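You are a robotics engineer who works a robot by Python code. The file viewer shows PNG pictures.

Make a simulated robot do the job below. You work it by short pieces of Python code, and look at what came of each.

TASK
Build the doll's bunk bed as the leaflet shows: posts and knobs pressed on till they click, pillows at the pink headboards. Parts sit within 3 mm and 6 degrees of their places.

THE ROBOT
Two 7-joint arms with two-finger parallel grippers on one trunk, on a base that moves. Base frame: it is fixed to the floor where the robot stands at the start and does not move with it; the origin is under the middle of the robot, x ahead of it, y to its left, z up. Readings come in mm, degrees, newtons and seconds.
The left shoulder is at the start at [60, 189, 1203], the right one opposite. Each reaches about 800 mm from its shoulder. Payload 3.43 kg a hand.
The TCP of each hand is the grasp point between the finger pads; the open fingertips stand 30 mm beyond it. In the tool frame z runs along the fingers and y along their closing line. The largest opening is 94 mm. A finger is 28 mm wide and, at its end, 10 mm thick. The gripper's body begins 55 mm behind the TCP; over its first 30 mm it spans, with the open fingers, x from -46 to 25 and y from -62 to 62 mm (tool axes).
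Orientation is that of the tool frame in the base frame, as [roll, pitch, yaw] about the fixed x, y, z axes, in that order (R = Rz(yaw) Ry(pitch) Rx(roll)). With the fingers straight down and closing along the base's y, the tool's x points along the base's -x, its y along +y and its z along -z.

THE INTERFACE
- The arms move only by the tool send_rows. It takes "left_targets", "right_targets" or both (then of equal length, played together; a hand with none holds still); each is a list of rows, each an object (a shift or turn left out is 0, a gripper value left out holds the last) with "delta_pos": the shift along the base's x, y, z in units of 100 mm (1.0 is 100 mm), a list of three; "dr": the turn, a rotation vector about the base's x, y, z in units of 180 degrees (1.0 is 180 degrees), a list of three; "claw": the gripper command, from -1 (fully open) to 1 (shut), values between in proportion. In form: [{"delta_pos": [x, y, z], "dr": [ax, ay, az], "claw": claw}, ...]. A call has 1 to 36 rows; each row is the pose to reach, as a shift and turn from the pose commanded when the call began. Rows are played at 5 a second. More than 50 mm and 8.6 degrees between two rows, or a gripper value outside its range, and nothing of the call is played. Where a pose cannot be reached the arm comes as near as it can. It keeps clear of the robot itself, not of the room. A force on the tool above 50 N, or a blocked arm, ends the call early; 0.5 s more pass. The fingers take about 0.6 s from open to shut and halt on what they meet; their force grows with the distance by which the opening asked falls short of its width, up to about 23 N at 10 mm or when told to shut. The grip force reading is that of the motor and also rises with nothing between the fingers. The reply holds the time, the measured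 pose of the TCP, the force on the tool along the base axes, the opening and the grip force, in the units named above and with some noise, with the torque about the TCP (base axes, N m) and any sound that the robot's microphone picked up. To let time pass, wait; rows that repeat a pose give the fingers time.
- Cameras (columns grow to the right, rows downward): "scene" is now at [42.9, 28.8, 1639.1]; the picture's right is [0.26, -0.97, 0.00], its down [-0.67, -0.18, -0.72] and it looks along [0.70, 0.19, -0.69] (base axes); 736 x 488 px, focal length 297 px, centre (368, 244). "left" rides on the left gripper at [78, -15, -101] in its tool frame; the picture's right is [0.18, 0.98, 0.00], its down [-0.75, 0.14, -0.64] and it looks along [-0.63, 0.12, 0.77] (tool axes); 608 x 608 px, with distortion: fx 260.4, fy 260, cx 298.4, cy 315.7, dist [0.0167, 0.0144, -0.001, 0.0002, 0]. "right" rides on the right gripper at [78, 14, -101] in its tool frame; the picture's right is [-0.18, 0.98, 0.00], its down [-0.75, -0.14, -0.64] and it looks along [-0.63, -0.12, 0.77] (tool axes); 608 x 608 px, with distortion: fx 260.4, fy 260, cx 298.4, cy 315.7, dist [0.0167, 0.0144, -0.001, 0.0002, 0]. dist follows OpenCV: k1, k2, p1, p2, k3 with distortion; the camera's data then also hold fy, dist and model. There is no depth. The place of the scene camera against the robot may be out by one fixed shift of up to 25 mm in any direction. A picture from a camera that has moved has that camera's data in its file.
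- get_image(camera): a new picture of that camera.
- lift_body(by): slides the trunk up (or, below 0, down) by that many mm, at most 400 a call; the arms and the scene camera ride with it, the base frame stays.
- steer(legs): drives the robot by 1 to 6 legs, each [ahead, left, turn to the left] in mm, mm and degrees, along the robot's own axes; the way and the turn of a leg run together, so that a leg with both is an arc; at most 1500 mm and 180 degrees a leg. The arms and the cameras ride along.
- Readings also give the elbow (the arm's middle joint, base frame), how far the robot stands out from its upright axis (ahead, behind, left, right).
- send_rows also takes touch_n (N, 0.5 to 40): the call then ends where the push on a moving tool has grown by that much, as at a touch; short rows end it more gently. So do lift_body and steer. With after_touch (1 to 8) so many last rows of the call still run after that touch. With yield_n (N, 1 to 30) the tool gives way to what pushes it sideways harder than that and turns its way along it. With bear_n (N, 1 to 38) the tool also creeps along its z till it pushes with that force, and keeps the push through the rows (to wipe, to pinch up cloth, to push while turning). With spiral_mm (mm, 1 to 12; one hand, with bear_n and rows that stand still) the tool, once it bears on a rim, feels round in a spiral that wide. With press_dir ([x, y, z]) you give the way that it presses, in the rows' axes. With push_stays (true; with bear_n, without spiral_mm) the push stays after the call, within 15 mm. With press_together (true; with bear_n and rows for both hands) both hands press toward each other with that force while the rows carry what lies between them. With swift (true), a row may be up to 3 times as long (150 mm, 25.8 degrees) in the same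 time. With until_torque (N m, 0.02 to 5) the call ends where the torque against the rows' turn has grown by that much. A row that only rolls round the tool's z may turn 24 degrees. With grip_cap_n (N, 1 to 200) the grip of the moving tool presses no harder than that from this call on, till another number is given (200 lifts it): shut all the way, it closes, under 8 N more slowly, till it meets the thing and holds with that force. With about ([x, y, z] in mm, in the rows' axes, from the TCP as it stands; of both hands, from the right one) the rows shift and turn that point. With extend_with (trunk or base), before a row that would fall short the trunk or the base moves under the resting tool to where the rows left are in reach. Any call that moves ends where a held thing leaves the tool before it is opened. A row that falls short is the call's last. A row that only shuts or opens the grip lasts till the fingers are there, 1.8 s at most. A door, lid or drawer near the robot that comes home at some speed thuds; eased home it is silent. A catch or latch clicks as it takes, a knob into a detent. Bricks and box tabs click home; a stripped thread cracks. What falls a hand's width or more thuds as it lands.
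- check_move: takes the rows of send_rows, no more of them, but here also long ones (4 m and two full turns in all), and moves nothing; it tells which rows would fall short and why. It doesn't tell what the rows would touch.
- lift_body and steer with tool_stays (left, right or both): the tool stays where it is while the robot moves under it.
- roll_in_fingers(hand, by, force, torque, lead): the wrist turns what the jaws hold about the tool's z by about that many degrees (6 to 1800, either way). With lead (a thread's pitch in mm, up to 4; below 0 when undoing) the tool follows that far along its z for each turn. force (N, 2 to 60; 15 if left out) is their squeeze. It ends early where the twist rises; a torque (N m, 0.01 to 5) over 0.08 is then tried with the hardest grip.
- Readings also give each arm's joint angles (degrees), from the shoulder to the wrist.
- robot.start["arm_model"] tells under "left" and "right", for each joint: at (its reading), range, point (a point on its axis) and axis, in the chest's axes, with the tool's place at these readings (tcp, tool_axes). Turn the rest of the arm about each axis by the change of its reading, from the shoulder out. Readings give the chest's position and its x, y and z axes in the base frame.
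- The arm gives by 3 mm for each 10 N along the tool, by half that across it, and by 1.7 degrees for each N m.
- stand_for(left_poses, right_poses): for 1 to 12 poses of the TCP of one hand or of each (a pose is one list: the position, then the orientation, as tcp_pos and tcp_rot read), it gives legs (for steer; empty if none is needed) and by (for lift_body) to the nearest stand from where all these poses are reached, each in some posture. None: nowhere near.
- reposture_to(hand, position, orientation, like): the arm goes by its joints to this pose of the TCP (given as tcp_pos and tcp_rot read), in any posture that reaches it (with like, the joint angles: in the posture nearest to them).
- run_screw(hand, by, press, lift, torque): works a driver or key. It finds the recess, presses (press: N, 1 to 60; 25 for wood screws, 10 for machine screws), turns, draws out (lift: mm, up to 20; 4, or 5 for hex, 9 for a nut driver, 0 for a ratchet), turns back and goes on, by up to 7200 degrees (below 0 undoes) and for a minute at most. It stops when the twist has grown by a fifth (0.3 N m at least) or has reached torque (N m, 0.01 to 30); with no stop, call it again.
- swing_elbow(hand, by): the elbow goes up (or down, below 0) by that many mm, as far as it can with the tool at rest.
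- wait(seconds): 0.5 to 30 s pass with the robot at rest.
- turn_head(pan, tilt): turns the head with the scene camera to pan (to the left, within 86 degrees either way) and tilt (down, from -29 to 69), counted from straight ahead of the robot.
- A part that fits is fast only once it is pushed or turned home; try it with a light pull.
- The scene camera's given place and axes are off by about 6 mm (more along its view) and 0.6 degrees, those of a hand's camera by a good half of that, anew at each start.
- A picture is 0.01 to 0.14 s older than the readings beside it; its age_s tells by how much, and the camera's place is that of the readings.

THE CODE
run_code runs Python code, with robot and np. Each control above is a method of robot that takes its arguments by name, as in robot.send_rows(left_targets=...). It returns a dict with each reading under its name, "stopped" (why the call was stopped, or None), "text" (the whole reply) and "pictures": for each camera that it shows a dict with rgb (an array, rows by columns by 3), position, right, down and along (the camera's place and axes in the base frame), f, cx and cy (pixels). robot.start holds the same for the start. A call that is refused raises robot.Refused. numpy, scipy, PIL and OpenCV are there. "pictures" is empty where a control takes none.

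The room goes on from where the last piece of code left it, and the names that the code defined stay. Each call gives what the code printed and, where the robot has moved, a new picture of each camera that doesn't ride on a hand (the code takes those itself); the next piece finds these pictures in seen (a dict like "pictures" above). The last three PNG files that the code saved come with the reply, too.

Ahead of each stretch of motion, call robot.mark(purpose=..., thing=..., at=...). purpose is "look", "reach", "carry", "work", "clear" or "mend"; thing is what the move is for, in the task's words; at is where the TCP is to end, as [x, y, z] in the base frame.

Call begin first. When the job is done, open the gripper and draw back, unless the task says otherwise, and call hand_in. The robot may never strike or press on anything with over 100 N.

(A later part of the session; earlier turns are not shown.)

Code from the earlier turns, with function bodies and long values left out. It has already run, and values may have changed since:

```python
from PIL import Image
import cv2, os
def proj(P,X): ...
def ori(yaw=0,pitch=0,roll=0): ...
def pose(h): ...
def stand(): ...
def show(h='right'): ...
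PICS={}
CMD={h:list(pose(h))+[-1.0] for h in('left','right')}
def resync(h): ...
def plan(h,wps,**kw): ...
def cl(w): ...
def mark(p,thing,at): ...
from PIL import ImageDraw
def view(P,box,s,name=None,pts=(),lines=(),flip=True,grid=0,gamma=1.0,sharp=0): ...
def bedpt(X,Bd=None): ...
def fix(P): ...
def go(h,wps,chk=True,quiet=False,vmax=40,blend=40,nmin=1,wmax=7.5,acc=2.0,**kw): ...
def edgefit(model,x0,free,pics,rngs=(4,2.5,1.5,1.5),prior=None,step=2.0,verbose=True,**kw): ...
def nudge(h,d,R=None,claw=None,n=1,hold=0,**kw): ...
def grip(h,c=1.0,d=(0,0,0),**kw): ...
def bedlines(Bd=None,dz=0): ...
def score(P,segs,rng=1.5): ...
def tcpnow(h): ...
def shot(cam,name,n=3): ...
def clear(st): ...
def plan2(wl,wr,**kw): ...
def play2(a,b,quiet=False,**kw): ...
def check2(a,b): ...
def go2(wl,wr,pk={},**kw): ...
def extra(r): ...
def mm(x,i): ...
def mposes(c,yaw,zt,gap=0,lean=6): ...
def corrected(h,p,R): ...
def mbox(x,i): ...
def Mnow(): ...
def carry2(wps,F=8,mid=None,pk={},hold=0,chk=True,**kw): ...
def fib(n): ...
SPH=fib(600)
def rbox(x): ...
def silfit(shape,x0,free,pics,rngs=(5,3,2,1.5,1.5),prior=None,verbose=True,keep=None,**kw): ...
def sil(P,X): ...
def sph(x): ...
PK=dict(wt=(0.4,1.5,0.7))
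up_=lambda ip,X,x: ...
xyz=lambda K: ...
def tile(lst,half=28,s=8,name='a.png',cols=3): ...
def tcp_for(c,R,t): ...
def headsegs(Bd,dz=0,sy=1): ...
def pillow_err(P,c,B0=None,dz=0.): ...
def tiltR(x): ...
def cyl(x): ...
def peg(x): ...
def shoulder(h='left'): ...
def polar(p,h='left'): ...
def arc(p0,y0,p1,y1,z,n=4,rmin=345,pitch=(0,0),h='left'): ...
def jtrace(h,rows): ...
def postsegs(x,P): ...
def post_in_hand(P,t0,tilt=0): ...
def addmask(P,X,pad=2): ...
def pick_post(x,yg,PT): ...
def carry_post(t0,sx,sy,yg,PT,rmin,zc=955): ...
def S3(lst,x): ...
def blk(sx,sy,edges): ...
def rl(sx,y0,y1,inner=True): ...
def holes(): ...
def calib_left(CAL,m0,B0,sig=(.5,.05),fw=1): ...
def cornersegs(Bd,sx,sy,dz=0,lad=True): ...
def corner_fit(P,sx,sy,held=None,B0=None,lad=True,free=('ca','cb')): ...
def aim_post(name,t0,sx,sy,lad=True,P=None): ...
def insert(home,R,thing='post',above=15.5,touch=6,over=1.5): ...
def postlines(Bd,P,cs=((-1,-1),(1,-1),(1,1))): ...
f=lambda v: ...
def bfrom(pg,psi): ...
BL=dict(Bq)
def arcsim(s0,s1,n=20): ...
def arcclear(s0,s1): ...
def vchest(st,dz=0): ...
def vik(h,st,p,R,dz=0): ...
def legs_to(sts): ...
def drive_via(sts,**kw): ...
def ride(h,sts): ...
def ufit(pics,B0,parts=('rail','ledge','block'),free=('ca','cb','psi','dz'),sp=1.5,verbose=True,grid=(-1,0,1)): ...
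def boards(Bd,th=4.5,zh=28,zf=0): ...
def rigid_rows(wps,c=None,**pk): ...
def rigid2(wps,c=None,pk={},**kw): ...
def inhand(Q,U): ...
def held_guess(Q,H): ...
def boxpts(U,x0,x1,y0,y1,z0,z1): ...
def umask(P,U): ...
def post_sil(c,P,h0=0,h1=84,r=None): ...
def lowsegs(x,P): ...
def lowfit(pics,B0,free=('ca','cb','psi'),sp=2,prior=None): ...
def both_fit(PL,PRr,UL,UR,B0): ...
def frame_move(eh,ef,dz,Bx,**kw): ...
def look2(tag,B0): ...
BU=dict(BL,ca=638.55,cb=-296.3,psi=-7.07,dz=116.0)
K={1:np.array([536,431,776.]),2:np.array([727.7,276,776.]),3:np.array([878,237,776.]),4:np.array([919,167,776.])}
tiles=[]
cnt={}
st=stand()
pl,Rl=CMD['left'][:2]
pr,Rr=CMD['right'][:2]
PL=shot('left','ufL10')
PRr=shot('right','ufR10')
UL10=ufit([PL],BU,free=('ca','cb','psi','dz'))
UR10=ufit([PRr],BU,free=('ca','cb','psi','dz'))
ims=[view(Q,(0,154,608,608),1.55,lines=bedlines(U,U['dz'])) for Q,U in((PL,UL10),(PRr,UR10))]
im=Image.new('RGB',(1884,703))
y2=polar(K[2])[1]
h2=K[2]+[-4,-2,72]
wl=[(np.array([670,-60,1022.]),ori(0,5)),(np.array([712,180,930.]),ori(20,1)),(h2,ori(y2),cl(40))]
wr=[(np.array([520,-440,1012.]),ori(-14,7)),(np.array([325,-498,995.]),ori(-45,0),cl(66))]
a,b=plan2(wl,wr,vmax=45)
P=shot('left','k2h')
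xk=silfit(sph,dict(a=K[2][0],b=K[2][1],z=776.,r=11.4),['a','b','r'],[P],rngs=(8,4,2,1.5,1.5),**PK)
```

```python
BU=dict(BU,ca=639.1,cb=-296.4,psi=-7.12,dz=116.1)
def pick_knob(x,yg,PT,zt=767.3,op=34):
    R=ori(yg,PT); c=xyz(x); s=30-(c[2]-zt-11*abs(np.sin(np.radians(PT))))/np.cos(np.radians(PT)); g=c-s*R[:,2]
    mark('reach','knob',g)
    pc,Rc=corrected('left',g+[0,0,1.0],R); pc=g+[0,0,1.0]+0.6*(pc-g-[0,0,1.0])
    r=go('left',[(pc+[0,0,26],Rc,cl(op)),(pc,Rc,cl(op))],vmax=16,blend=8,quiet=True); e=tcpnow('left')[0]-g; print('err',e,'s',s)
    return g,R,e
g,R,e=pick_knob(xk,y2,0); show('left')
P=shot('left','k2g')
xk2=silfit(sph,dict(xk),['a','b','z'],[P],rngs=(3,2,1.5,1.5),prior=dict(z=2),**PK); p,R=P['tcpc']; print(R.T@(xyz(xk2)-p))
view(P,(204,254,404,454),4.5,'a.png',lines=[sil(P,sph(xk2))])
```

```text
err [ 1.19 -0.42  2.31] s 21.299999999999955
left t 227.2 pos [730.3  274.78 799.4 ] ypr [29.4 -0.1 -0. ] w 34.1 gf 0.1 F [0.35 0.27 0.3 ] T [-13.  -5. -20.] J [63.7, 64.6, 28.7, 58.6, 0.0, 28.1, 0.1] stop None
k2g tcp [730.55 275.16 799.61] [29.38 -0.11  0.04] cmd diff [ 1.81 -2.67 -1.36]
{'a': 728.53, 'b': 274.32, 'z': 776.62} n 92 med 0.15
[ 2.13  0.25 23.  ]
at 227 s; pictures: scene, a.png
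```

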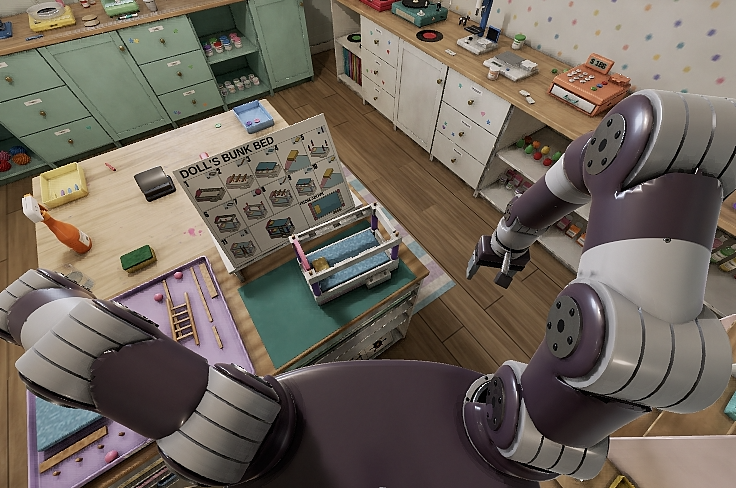

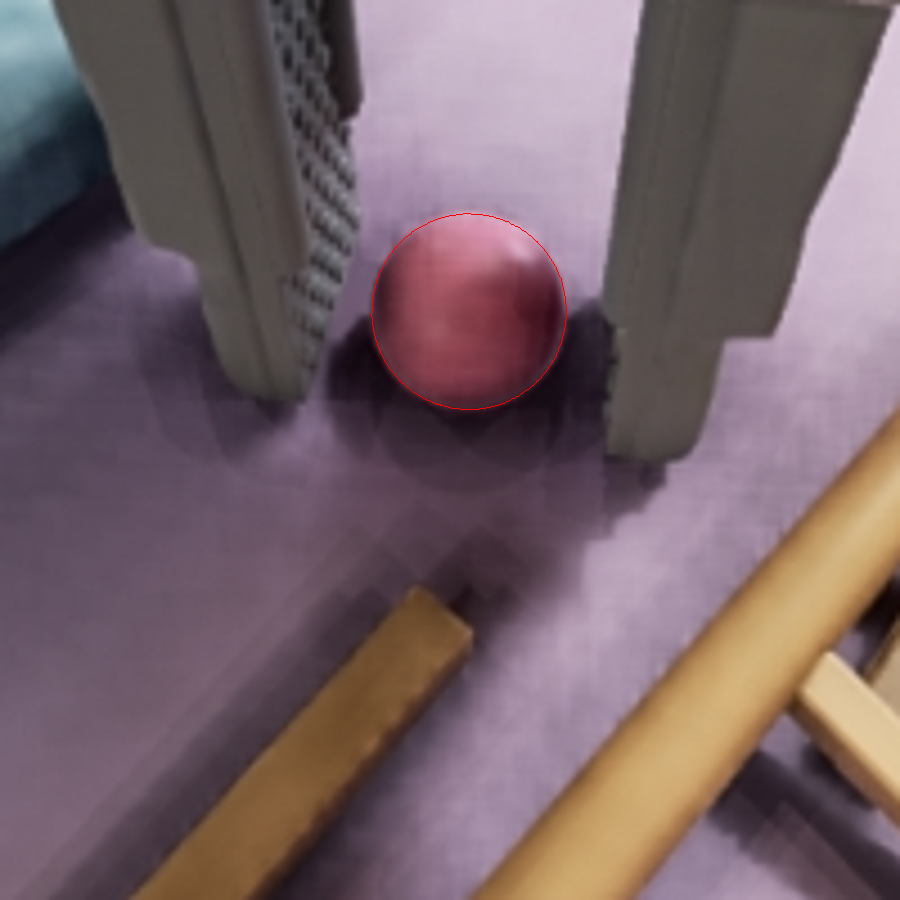

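```python
def knob_in_hand(P,t0,r=11.55,free=('a','b','z')):
    p,R=P['tcpc']; c=p+R@np.array(t0); Q=dict(P); Q['mask']=None
    def keep(ip,Xs,x):
        d=(Xs-xyz(x))@R; return np.abs(d[:,1])<0.72*r
    x=silfit(sph,dict(a=c[0],b=c[1],z=c[2],r=r),list(free),[Q],rngs=(4,2.5,1.5,1.2),prior=dict(z=.6),keep=keep,**PK)
    t=R.T@(xyz(x)-p); print('knob in tool',t); return x,t
r=grip('left',1.0,(-1.0,-0.5,-2.0))
p,R=tcpnow('left'); t0=R.T@(xyz(xk2)-p); t0[1]=0; print(t0)
P=shot('left','k2c'); xh,t1=knob_in_hand(P,t0)
view(P,(204,254,404,454),4.5,'a.png',gamma=.7,lines=[sil(P,sph(xh))])
```

```text
left t 228.1 pos [730.19 276.61 797.7 ] ypr [29.4 -0.2  0.1] w 22.3 gf 23.1 F [ 0.81 -0.39 -0.2 ] T [ -5.  13. -30.] J [63.7, 65.1, 28.6, 58.3, -0.1, 28.1, 0.1] stop None
[ 2.54  0.   20.9 ]
k2c tcp [730.42 276.28 797.51] [29.4  -0.21  0.08] cmd diff [ 2.68 -1.04 -1.46]
{'a': 728.48, 'b': 274.91, 'z': 777.76} n 47 med 0.16
knob in tool [ 2.29 -0.27 19.76]
at 228 s; pictures: scene, a.png
```

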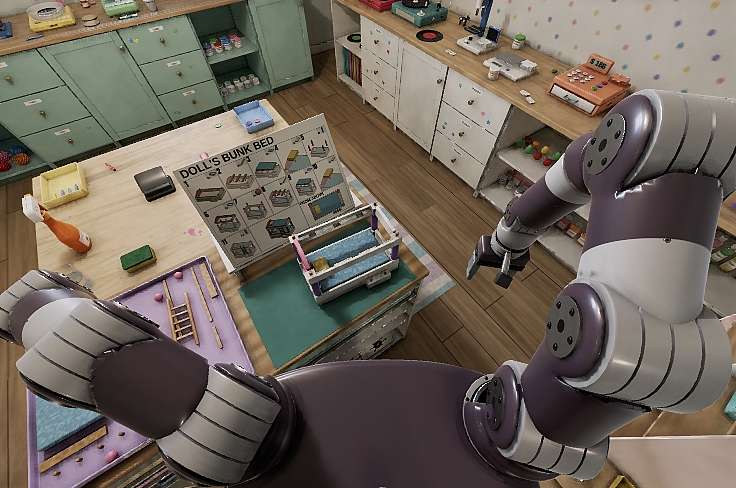

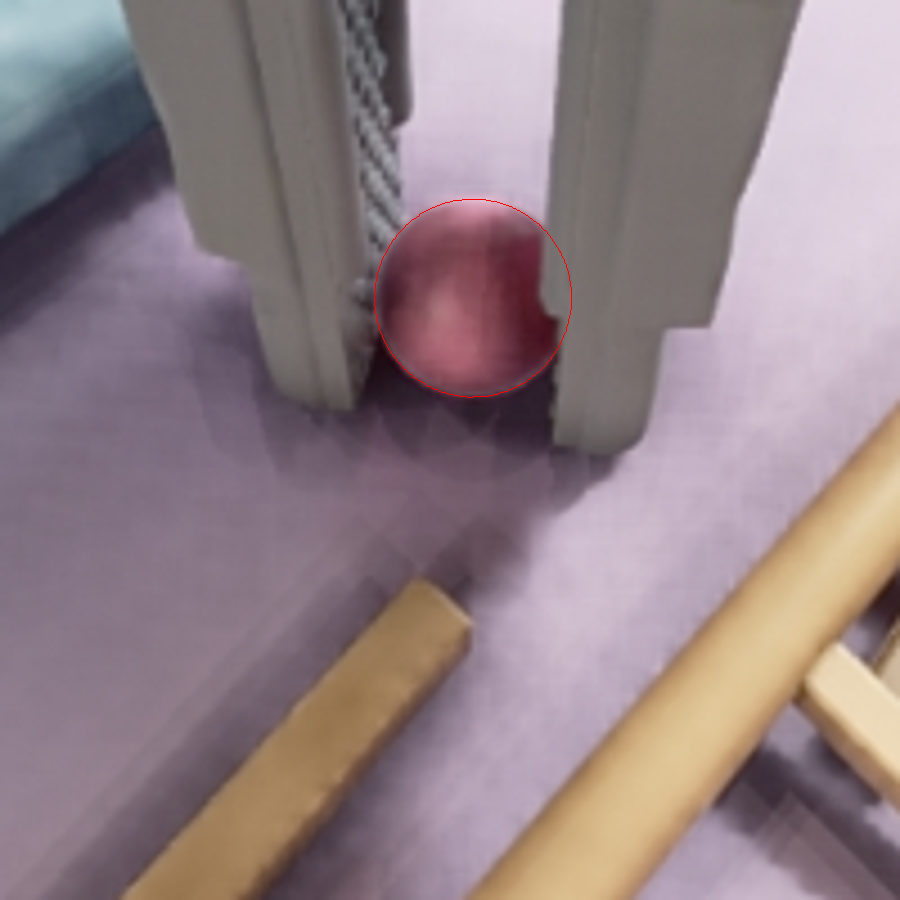

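```python
def ucorner(x,sx,sy):
    S=blk(sx,sy,[(0,0,1),(1,0,1),(2,0,1),(3,0,.2),(3,.8,1)])+rl(sx,sy*114,sy*10)
    zl=x['zl']; LI,NS,NW=x['LI'],x['NS'],x['NW']
    for y0,y1 in[(116,NS+NW),(NS-NW,NW)]:
        S.append(((sx*LI,sy*(y0-2),zl),(sx*LI,sy*(y1+2),zl)))
        for y in(y0,y1):
            if abs(y)<100: S.append(((sx*(LI+1),sy*y,zl),(sx*(LI+8),sy*y,zl)))
    return S3(S,x)
def aim_knob(name,t0,sx,sy,free=('ca','cb'),P=None):
    P=P or shot('left',name); xh,t=knob_in_hand(P,t0); Q=addmask(P,sph(xh)); best=None
    for da,db in[(0,0),(1.5,1.5),(-1.5,1.5),(1.5,-1.5),(-1.5,-1.5)]:
        b=dict(BU); b['ca']+=da; b['cb']+=db
        x=edgefit(lambda x,i:ucorner(x,sx,sy),b,list(free),[Q],rngs=(2.5,1.5,1.2),step=1.2,verbose=False); sc=score(Q,ucorner(x,sx,sy))
        if best is None or sc>best[0]: best=(sc,x)
    xb=best[1]; print('bed',round(best[0]),{k:round(xb[k],2) for k in free})
    pg=bedpt([sx*63,sy*128,xb['zt']+xb['dz']],xb); off=xyz(xh)-pg; print('knob centre - peg foot',off)
    u,v=607-proj(P,pg)
    view(P,(int(u)-65,int(v)-85,int(u)+65,int(v)+45),8,'a.png',gamma=.7,lines=[list(s) for s in ucorner(xb,sx,sy)]+[sil(P,sph(xh)),sil(P,peg(dict(a=pg[0],b=pg[1],z=pg[2],r=4.4,H=13,c=1.3)))])
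    p,R=P['tcpc']; return p-off+[0,0,11.5],R,P,xh,xb
def carry_knob(t0,sx,sy,yp,PT,vias,zc=1012,hov=22):
    resync('left'); p=CMD['left'][0]; Rp=ori(yp,PT); home=bedpt([sx*63,sy*128,935.1+11.5],BU)-Rp@t0; tg=home+[0,0,hov]
    wps=[(p+[0,0,45],None)]+[(np.array(v,float),ori(y,PT)) for v,y in vias]+[(np.r_[tg[:2],zc],Rp),(tg,None)]
    rows=plan('left',wps,vmax=45,wmax=8.2,blend=22); Q=jtrace('left',rows); assert Q[:,5].min()>10
    mark('carry','knob',home); return go('left',wps,vmax=45,wmax=8.2,blend=22)
t0=np.array([2.3,0,20.3])
r=carry_knob(t0,-1,1,-14,0,[((690,130,960),14),((640,-70,1012),-8)])
home,R,P,xh,xb=aim_knob('k2a',t0,-1,1); print(home)
```

```text
J6 24.0 29.0 J5 0.0 J7 0.0 25.0 J1 -5.0 64.0 err 0.0 n 15
left t 231.5 pos [ 592.25 -161.73  988.2 ] ypr [-13.6   0.2  -0.1] w 22.3 gf 23.0 F [-0.44 -0.45  0.2 ] T [-27.  -9.  20.] J [-4.7, 15.1, 38.1, 101.8, 0.2, 24.7, 25.3] stop None
k2a tcp [ 591.8  -161.84  988.17] [-13.59   0.19  -0.24] cmd diff [-2.88  0.29 -0.73]
{'a': 589.92, 'b': -161.73, 'z': 968.58} n 48 med 0.1
knob in tool [ 1.92 -0.25 19.59]
bed 132 {'ca': 639.61, 'cb': -295.9}
knob centre - peg foot [-3.04 -0.65 33.44]
[ 594.84 -161.19  966.24]
at 231 s; pictures: scene, a.png
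```

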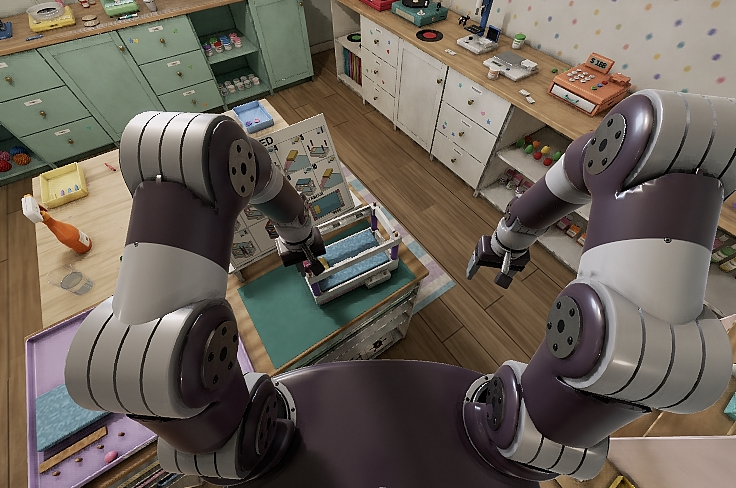

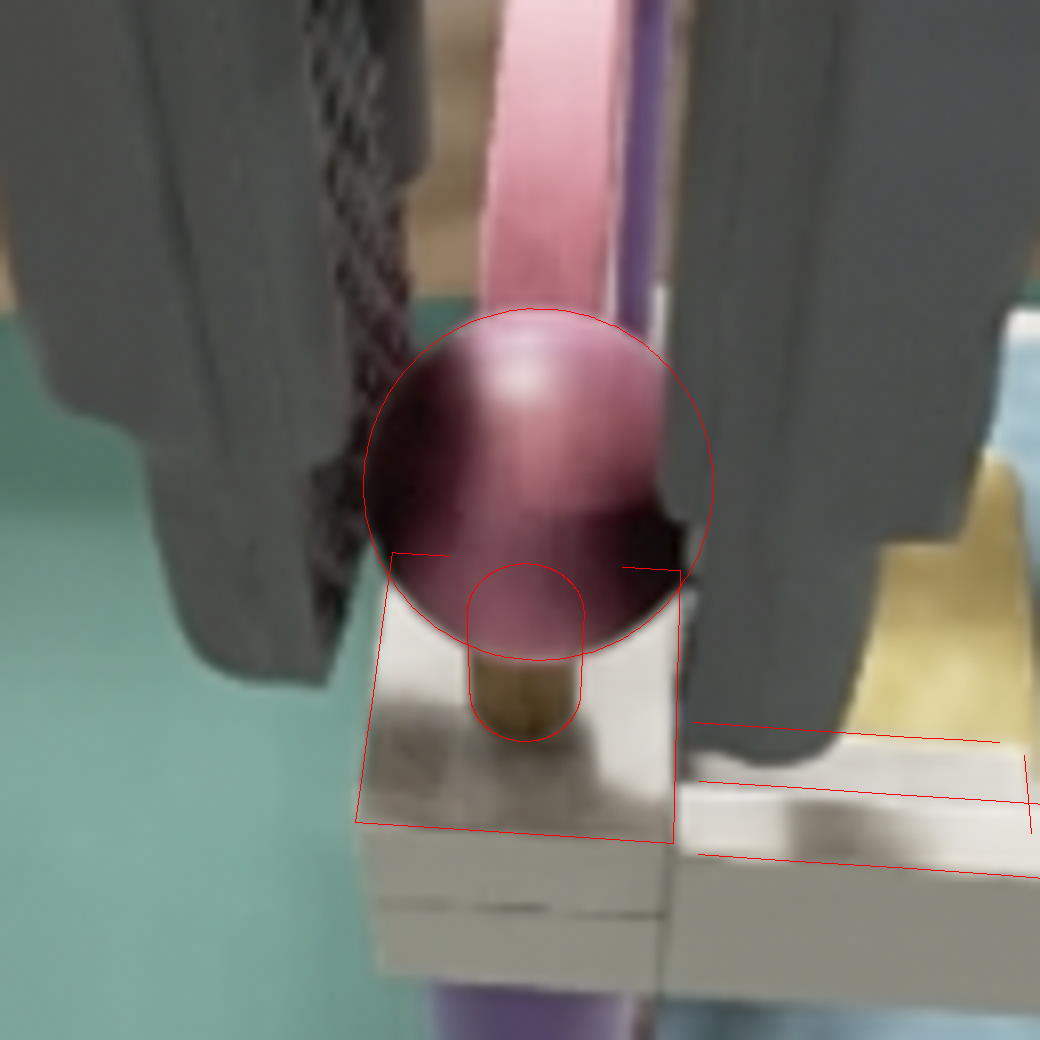

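```python
home=home+[-0.3,0,0.6]
r,e=insert(home,ori(-13.6),'knob',above=16,touch=11,over=3.5)
```

```text
above [-0.15 -0.65 16.61]
left t 235.0 pos [ 594.42 -163.22  967.3 ] ypr [-13.5  -0.3  -0.2] w 21.9 gf 23.5 F [-4.26  0.61  3.3 ] T [13. 49.  0.] J [-4.4, 18.9, 39.1, 99.3, 0.5, 23.0, 24.8] stop stopped in row 9 (left hand): the force on the tool changed by as much as was asked; the commanded pose now lies on the row's line, as far along as the tool got
  >> stopped in row 9 (left hand): the force on the tool changed by as much as was asked; the commanded pose now lies on the row's line, as far along as the tool got
down [-0.23 -1.8   0.73]
at 235 s; pictures: scene
```

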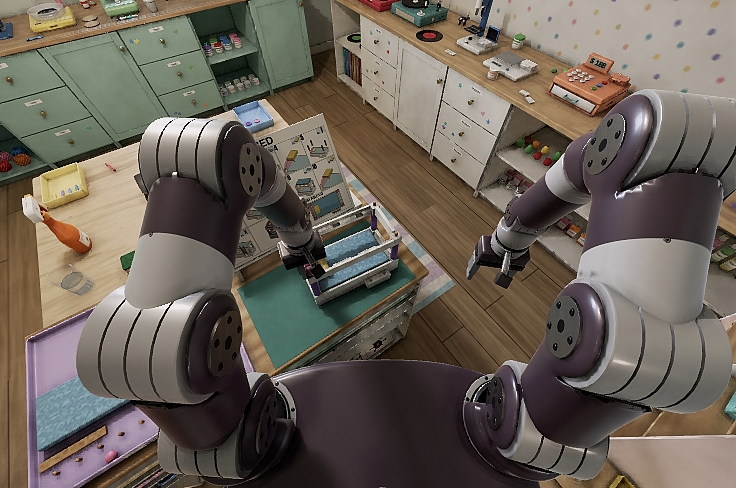

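```python
home2,R,P,xh,xb=aim_knob('k2b',t0,-1,1); print(home2)
view(P,(244,290,374,430),8,'b.png',gamma=.6)
```

```text
k2b tcp [ 594.31 -162.99  967.57] [-13.56  -0.36  -0.09] cmd diff [-0.11  0.23  0.27]
{'a': 593.98, 'b': -162.68, 'z': 946.47} n 33 med 0.08
knob in tool [ 0.26  0.26 21.1 ]
bed 106 {'ca': 640.14, 'cb': -296.66}
knob centre - peg foot [ 0.49 -0.84 11.33]
[ 593.82 -162.15  967.74]
at 235 s; pictures: a.png, b.png
```

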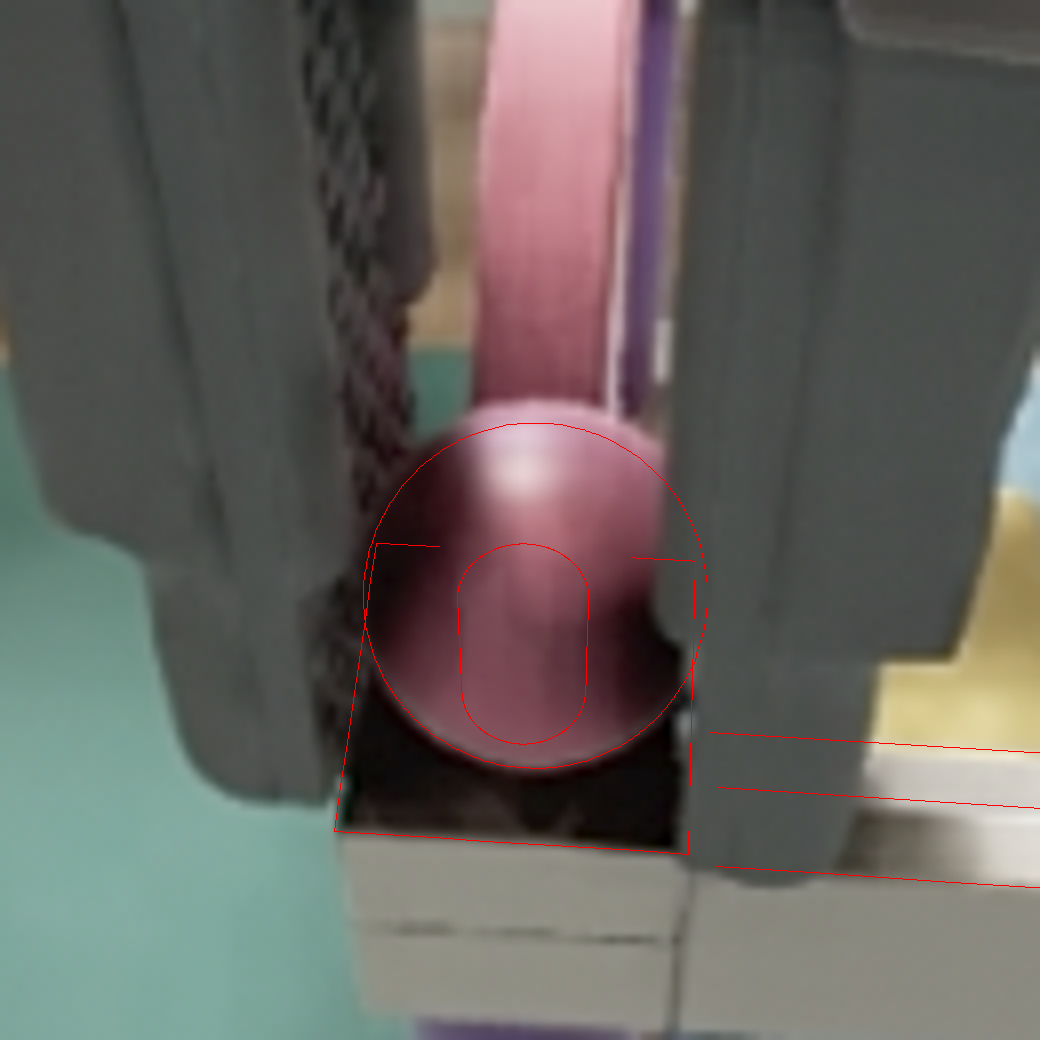

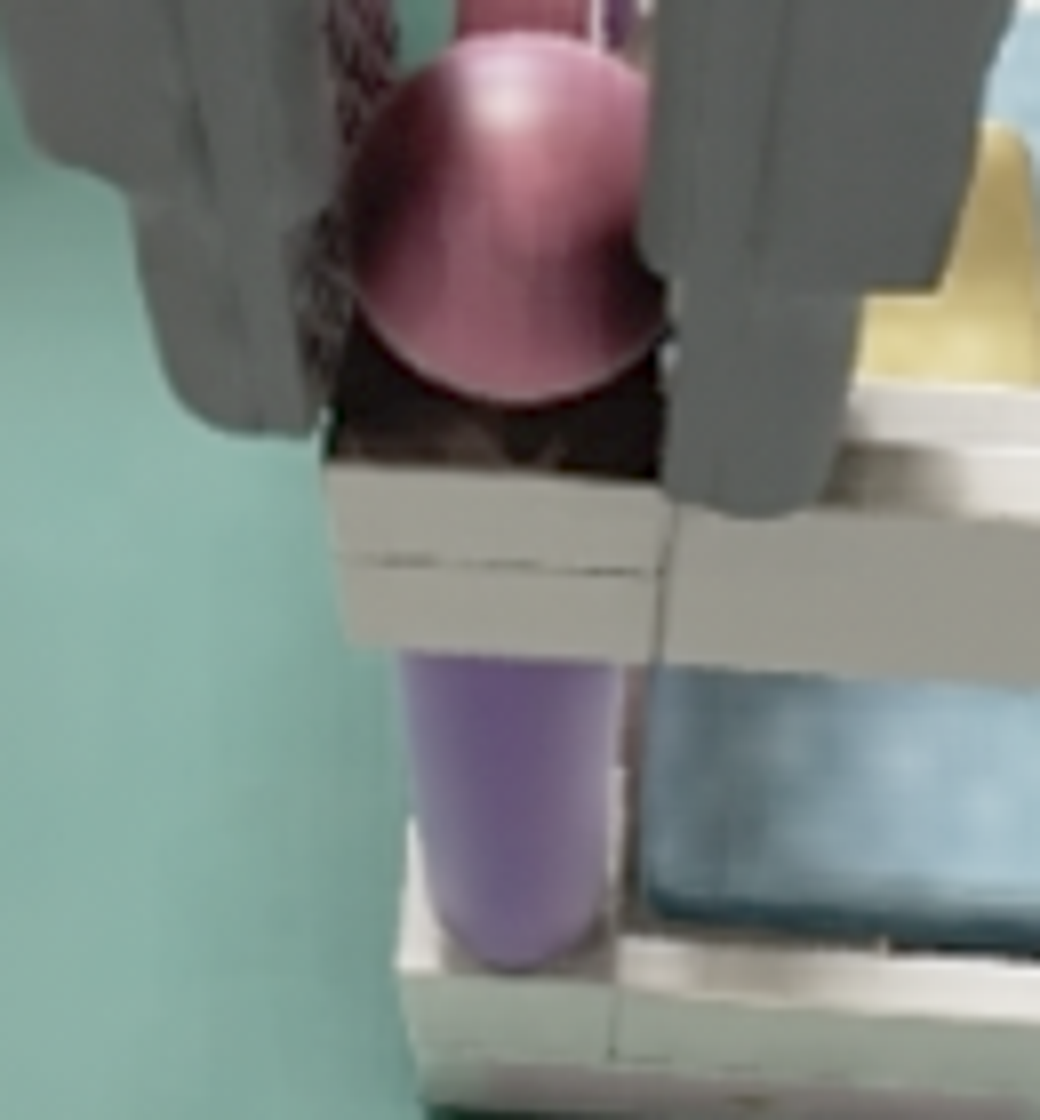

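```python
Pa=fix(PICS['k2a']); Pb=P
def knob_free(P,t0,r=11.55):
    p,R=P['tcpc']; Q=dict(P); Q['mask']=None; best=None
    def keep(ip,Xs,x):
        d=(Xs-xyz(x))@R; return np.abs(d[:,1])<0.72*r
    for dz in(0,-3,-6):
        c=p+R@(np.array(t0)+[0,0,dz])
        x=silfit(sph,dict(a=c[0],b=c[1],z=c[2],r=r),['a','b','z'],[Q],rngs=(3,2,1.5,1.2),keep=keep,**PK); print('   ',R.T@(xyz(x)-p))
    return x
xa=knob_free(Pa,t0); xb_=knob_free(Pb,t0)
ims=[view(Q,(254,280,364,390),8,gamma=.6,lines=[sil(Q,sph(x))]) for Q,x in((Pa,xa),(Pb,xb_))]
im=Image.new('RGB',(1760,880)); im.paste(ims[0],(0,0)); im.paste(ims[1],(880,0)); im.save('a.png')
```

```text
{'a': 589.8, 'b': -161.73, 'z': 968.74} n 47 med 0.17
    [ 2.03 -0.28 19.43]
{'a': 589.84, 'b': -161.71, 'z': 968.7} n 47 med 0.13
    [ 2.   -0.26 19.47]
{'a': 583.95, 'b': -161.44, 'z': 979.29} n 35 med 0.25
    [ 7.76 -1.42  8.87]
{'a': 594.15, 'b': -162.67, 'z': 946.18} n 31 med 0.07
    [ 0.09  0.3  21.39]
{'a': 589.93, 'b': -162.59, 'z': 953.83} n 47 med 0.09
    [ 4.27 -0.62 13.77]
{'a': 589.93, 'b': -162.59, 'z': 953.81} n 47 med 0.15
    [ 4.26 -0.62 13.78]
at 235 s; pictures: a.png
```

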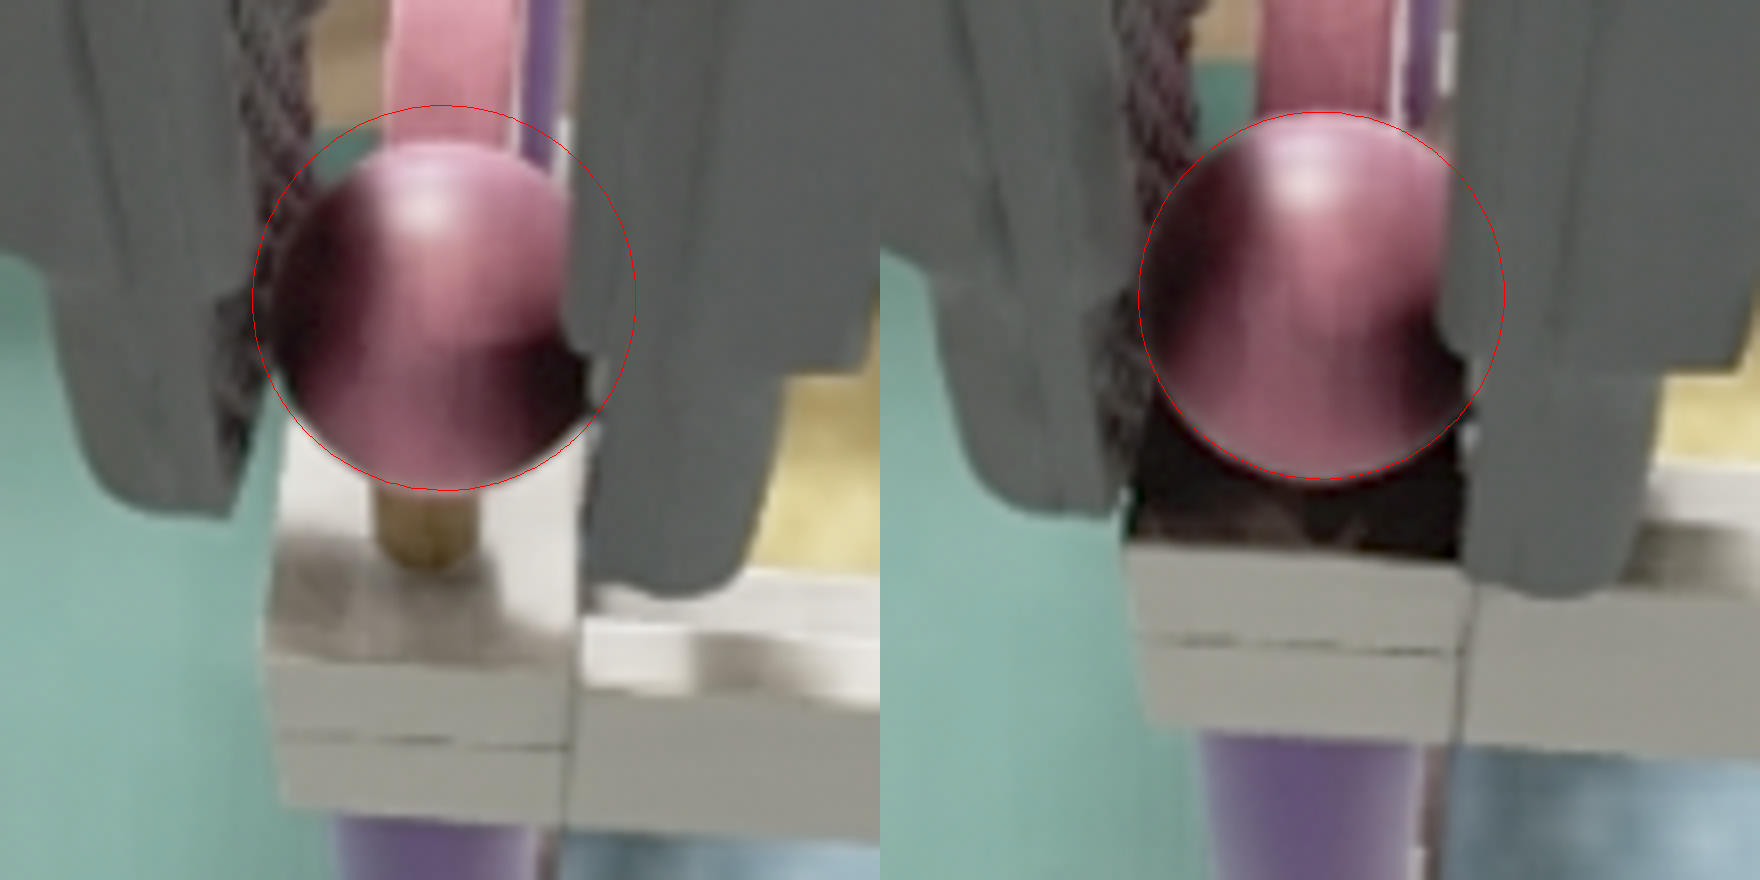

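```python
def ell(x): return SPH*[x['r'],x['r'],x['c']]+[x['a'],x['b'],x['z']]
for k,c in (('k2h',K[2]),('k2g',K[2]),('R6',K[2]),('R7',K[2]),('L8',K[3]),('ufR3',K[4]),('ufR4',K[4]),('ufR',K[4]),('post3h',K[1]),('post4h',K[1]),('L14',K[1]),('R26',K[1]),('R28',K[1])):
    Q=fix(PICS[k]); Q['mask']=None; d=c-Q['position']; el=np.degrees(np.arcsin(-d[2]/np.linalg.norm(d)))
    x=silfit(ell,dict(a=c[0],b=c[1],z=776.5,r=11.5,c=11.5),['a','b'],[Q],rngs=(8,5,3),verbose=False,**PK)
    print(k,'elev',round(el),'dist',round(np.linalg.norm(d)),end=' '); x=silfit(ell,x,['a','b','r','c'],[Q],rngs=(2.5,2,1.5,1.2),**PK)
# leaflet picture of step 7
best=[]
for k,Q in PICS.items():
    if Q.get('cam','scene')!='scene':
        Qf=fix(Q); d=np.array([835,-130,940.])-Qf['position']
        if d@Qf['along']>.7*np.linalg.norm(d):
            uv=proj(Qf,np.array([835,-130,940.]))
            if 30<uv[0]<580 and 30<uv[1]<370: best.append((round(np.linalg.norm(d)),k,uv.round()))
print(sorted(best,key=lambda t:t[0])[:8])
```

```text
k2h elev 62 dist 184 {'a': 729.2, 'b': 275.42, 'r': 11.59, 'c': 11.43} n 71 med 0.11
k2g elev 57 dist 142 {'a': 728.59, 'b': 274.38, 'r': 11.65, 'c': 11.61} n 91 med 0.2
R6 elev 39 dist 213 {'a': 728.11, 'b': 274.53, 'r': 11.56, 'c': 11.65} n 103 med 0.16
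R7 elev 39 dist 216 {'a': 727.04, 'b': 274.0, 'r': 11.47, 'c': 11.75} n 102 med 0.2
L8 elev 32 dist 311 {'a': 876.29, 'b': 237.32, 'r': 11.42, 'c': 11.73} n 66 med 0.19
ufR3 elev 30 dist 240 {'a': 917.48, 'b': 168.1, 'r': 11.59, 'c': 11.31} n 60 med 0.21
ufR4 elev 33 dist 249 {'a': 918.95, 'b': 167.01, 'r': 11.72, 'c': 11.45} n 58 med 0.16
ufR elev 40 dist 299 {'a': 919.18, 'b': 167.38, 'r': 11.53, 'c': 11.67} n 47 med 0.09
post3h elev 74 dist 233 {'a': 532.34, 'b': 422.33, 'r': 11.73, 'c': 11.27} n 66 med 0.1
post4h elev 69 dist 254 {'a': 532.65, 'b': 423.3, 'r': 11.52, 'c': 12.86} n 54 med 0.19
L14 elev 80 dist 155 {'a': 528.77, 'b': 423.6, 'r': 11.68, 'c': -1.89} n 55 med 0.4
R26 elev 85 dist 233 {'a': 530.84, 'b': 424.38, 'r': 11.63, 'c': 25.98} n 83 med 0.2
R28 elev 83 dist 186 {'a': 530.16, 'b': 423.83, 'r': 11.7, 'c': 20.88} n 102 med 0.18
[(278, 'R2', array([420., 120.])), (325, 'ufL10', array([324., 367.])), (336, 'R3', array([490., 339.]))]
at 235 s; pictures: none, as the robot has not moved
```

```python
def knob_state(name,sx,sy,t0):
    P=shot('left',name); p,R=P['tcpc']; Q=dict(P); Q['mask']=None; res=[]
    def keep(ip,Xs,x):
        d=(Xs-xyz(x))@R; return np.abs(d[:,1])<0.8*11.55
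    for dz,dx in((0,0),(-3,0),(3,0),(6,0),(0,2),(0,-2),(4,-2)):
        c=p+R@(np.array(t0)+[dx,0,dz])
        x=silfit(sph,dict(a=c[0],b=c[1],z=c[2],r=11.55),['a','b','z'],[Q],rngs=(3,2,1.5,1.2),keep=keep,verbose=False,**PK)
        X=sph(x); uv=proj(P,X); h=cv2.convexHull(uv.astype(np.float32),returnPoints=False).ravel()
        sg=[(X[h[k]],X[h[(k+1)%len(h)]]) for k in range(len(h)) if keep(0,X[h[k]][None],x)[0]]
        res.append((score(Q,sg,1.2)/len(sg),x))
    res.sort(key=lambda t:-t[0]); xh=res[0][1]; t=R.T@(xyz(xh)-p); print('scores',[round(r[0],2) for r in res],'knob in tool',t)
    Q=addmask(P,sph(xh)); best=None
    for da,db in[(0,0),(1.5,1.5),(-1.5,1.5),(1.5,-1.5),(-1.5,-1.5)]:
        b=dict(BU); b['ca']+=da; b['cb']+=db
        x=edgefit(lambda x,i:ucorner(x,sx,sy),b,['ca','cb'],[Q],rngs=(2.5,1.5,1.2),step=1.2,verbose=False); sc=score(Q,ucorner(x,sx,sy))
        if best is None or sc>best[0]: best=(sc,x)
    xb=best[1]; pg=bedpt([sx*63,sy*128,xb['zt']+xb['dz']],xb); off=xyz(xh)-pg
    print('bed',round(best[0]),round(xb['ca'],2),round(xb['cb'],2),'knob centre - peg foot',off)
    u,v=607-proj(P,xyz(xh))
    view(P,(int(u)-60,int(v)-50,int(u)+60,int(v)+70),8,'a.png',gamma=.65,lines=[list(s) for s in ucorner(xb,sx,sy)]+[sil(P,sph(xh)),sil(P,peg(dict(a=pg[0],b=pg[1],z=pg[2],r=4.4,H=13,c=1.3)))])
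    return off,t,P,xh,xb
mark('mend','knob',CMD['left'][0]+[3,0.8,0.5])
r=nudge('left',[3.0,0.8,0.8],n=4,hold=1,grip_cap_n=3)
off,t,P,xh,xb=knob_state('k2d',-1,1,[4.2,-0.5,13.8])
```

```text
left t 236.1 pos [ 596.37 -162.16  967.9 ] ypr [-13.7   0.1  -0.1] w 22.9 gf 4.1 F [-2.18 -1.06  0.  ] T [-40.   8.  20.] J [-4.1, 18.8, 39.1, 99.3, 0.5, 22.6, 24.4] stop None
k2d tcp [ 596.66 -162.6   967.64] [-13.65   0.1   -0.14] cmd diff [-0.76 -0.18 -0.46]
scores [0.86, 0.85, 0.85, 0.85, 0.2, 0.19, 0.14] knob in tool [ 7.59 -0.71 13.66]
bed 107 638.57 -295.72 knob centre - peg foot [-2.79 -0.64 18.83]
at 236 s; pictures: scene, a.png
```

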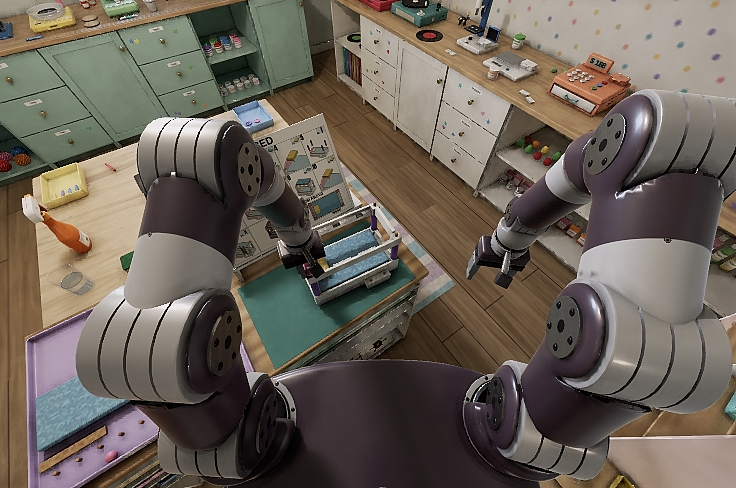

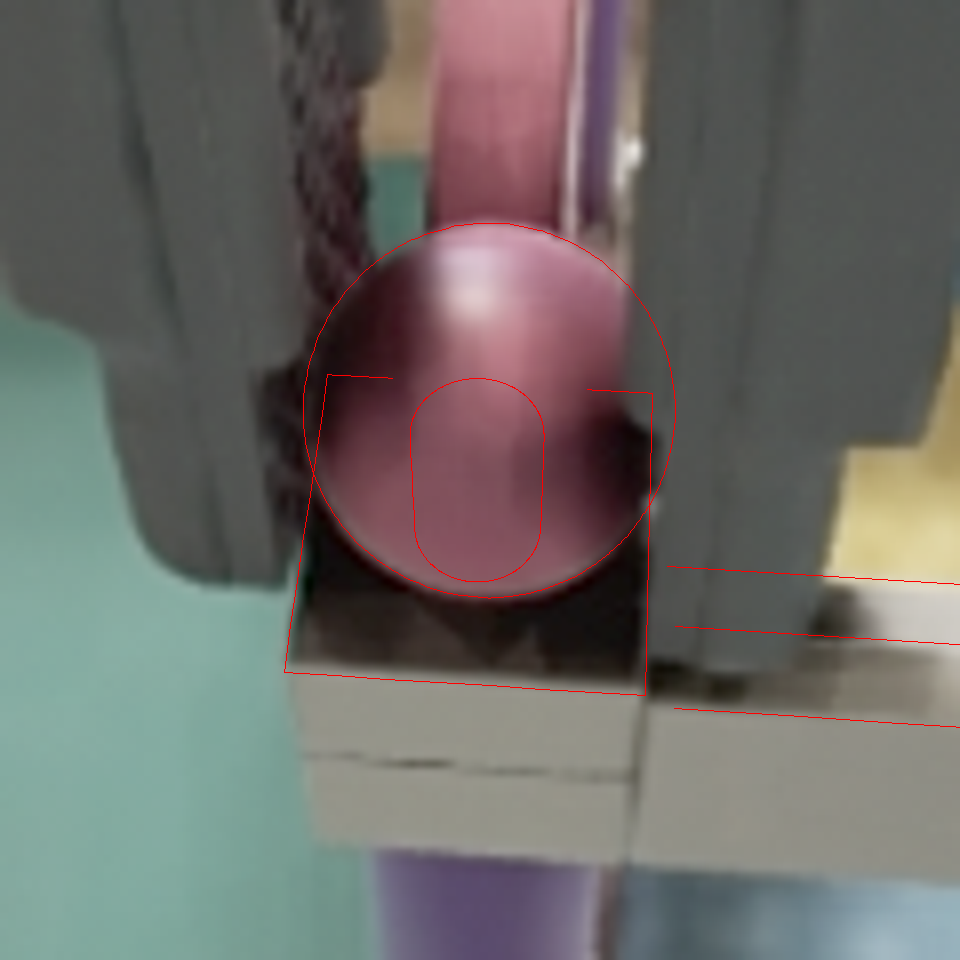

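```python
r=nudge('left',[-5.0,0.6,0.3],n=3,hold=1)
off,t,P,xh,xb=knob_state('k2e',-1,1,[2.5,-0.5,14.5])
```

```text
left t 237.0 pos [ 594.77 -162.72  967.8 ] ypr [-13.7   0.2  -0.1] w 22.9 gf 4.3 F [ 1.55 -1.86  0.1 ] T [-39. -81.  20.] J [-4.3, 18.1, 39.4, 100.1, 0.4, 22.0, 24.8] stop None
k2e tcp [ 594.79 -162.39  967.64] [-13.69   0.23  -0.12] cmd diff [ 2.37 -0.57 -0.76]
scores [0.83, 0.83, 0.5, 0.31, 0.29, 0.23, 0.16] knob in tool [ 7.42 -0.63 13.85]
bed 109 638.12 -295.72 knob centre - peg foot [-3.99 -0.38 18.62]
at 237 s; pictures: scene, a.png
```

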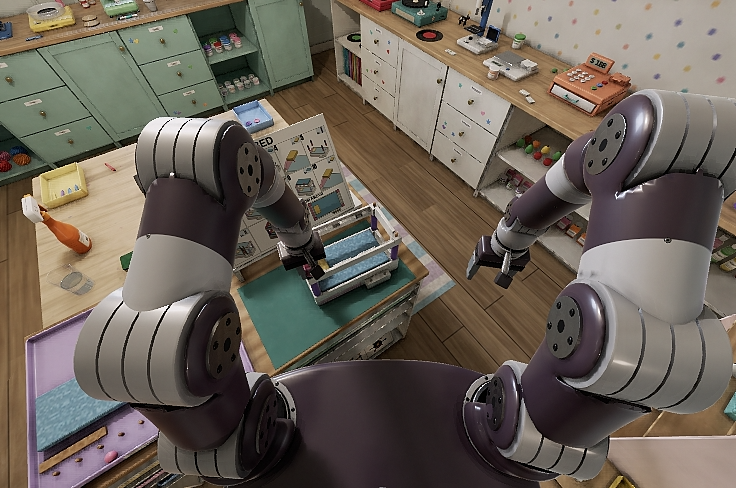

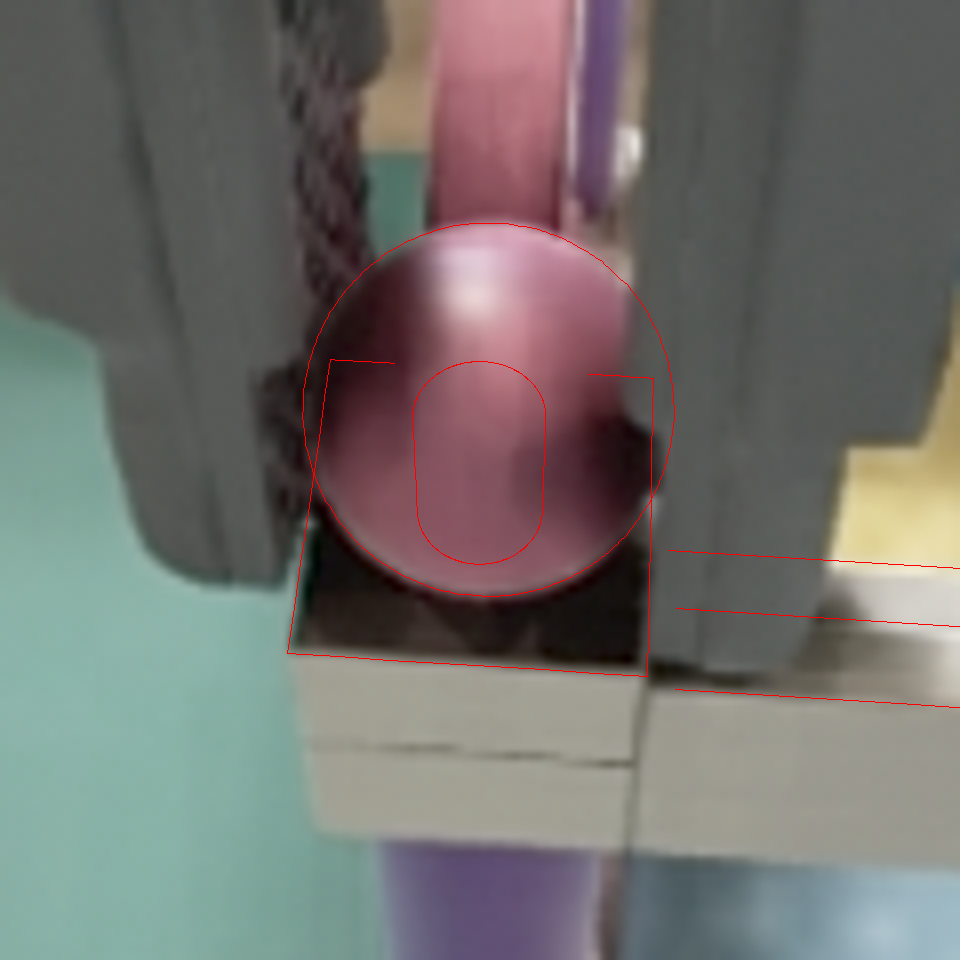

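```python
p=pose('left')[0]; print(CMD['left'][0])
mark('work','knob',[592,-161.5,988])
r=grip('left',cl(33),(1.0,-0.3,0),grip_cap_n=200)
offA,t,PA,xhA,xbA=knob_state('k2f',-1,1,[6.5,-0.5,14.5])
r=go('left',[(CMD['left'][0]+[-1.0,0.5,33],None)],vmax=20)
PB=shot('left','k2i')
for Q in(PA,PB): Q['mask']=None
x=silfit(sph,dict(a=591.5,b=-161.5,z=949.,r=11.55),['a','b','z','r'],[PA,PB],rngs=(4,3,2,1.5,1.2),**PK)
xb=ufit([PB],BU,free=('ca','cb','psi','dz')); pg=bedpt([-63,128,xb['zt']+xb['dz']],xb); print(xyz(x)-pg)
ims=[]
for Q in(PA,PB):
    u,v=607-proj(Q,xyz(x)); ims.append(view(Q,(int(u)-55,int(v)-50,int(u)+55,int(v)+70),8,gamma=.65,lines=[sil(Q,sph(x))]+bedlines(xb,xb['dz'])))
im=Image.new('RGB',(1760,960)); im.paste(ims[0],(0,0)); im.paste(ims[1],(880,0)); im.save('a.png')
```

```text
[ 592.42 -161.82  968.4 ]
left t 237.7 pos [ 595.03 -161.96  968.2 ] ypr [-13.6  -0.2  -0.2] w 32.8 gf 0.2 F [0.52 0.86 0.1 ] T [ 27. -13.  30.] J [-4.2, 18.5, 39.1, 99.6, 0.5, 22.8, 24.5] stop None
k2f tcp [ 595.21 -162.29  968.31] [-13.6   -0.19  -0.2 ] cmd diff [ 1.79 -0.17 -0.09]
scores [0.98, 0.97, 0.97, 0.97, 0.66, 0.39, 0.27] knob in tool [ 7.73 -0.49 16.93]
bed 115 637.91 -296.43 knob centre - peg foot [-3.76  0.61 16.27]
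left t 238.6 pos [ 594.95 -162.81 1002.3 ] ypr [-13.6  -0.1  -0.2] w 32.8 gf 0.0 F [-0.18  0.31 -0.9 ] T [ 32. -26.  10.] J [-4.5, 14.0, 36.7, 101.7, 0.3, 27.6, 25.0] stop None
k2i tcp [ 594.84 -162.79 1001.95] [-13.63  -0.13  -0.14] cmd diff [ 2.42 -1.17  0.55]
{'a': 597.81, 'b': -161.5, 'z': 935.21, 'r': 13.05} n 177 med 0.31
[412, 412, 412, 412, 412, 412, 411, 410, 409] {'ca': 639.03, 'cb': -295.58, 'psi': -7.02, 'dz': 116.7}
[ 5.67 -0.66 -0.53]
at 239 s; pictures: scene, a.png
```

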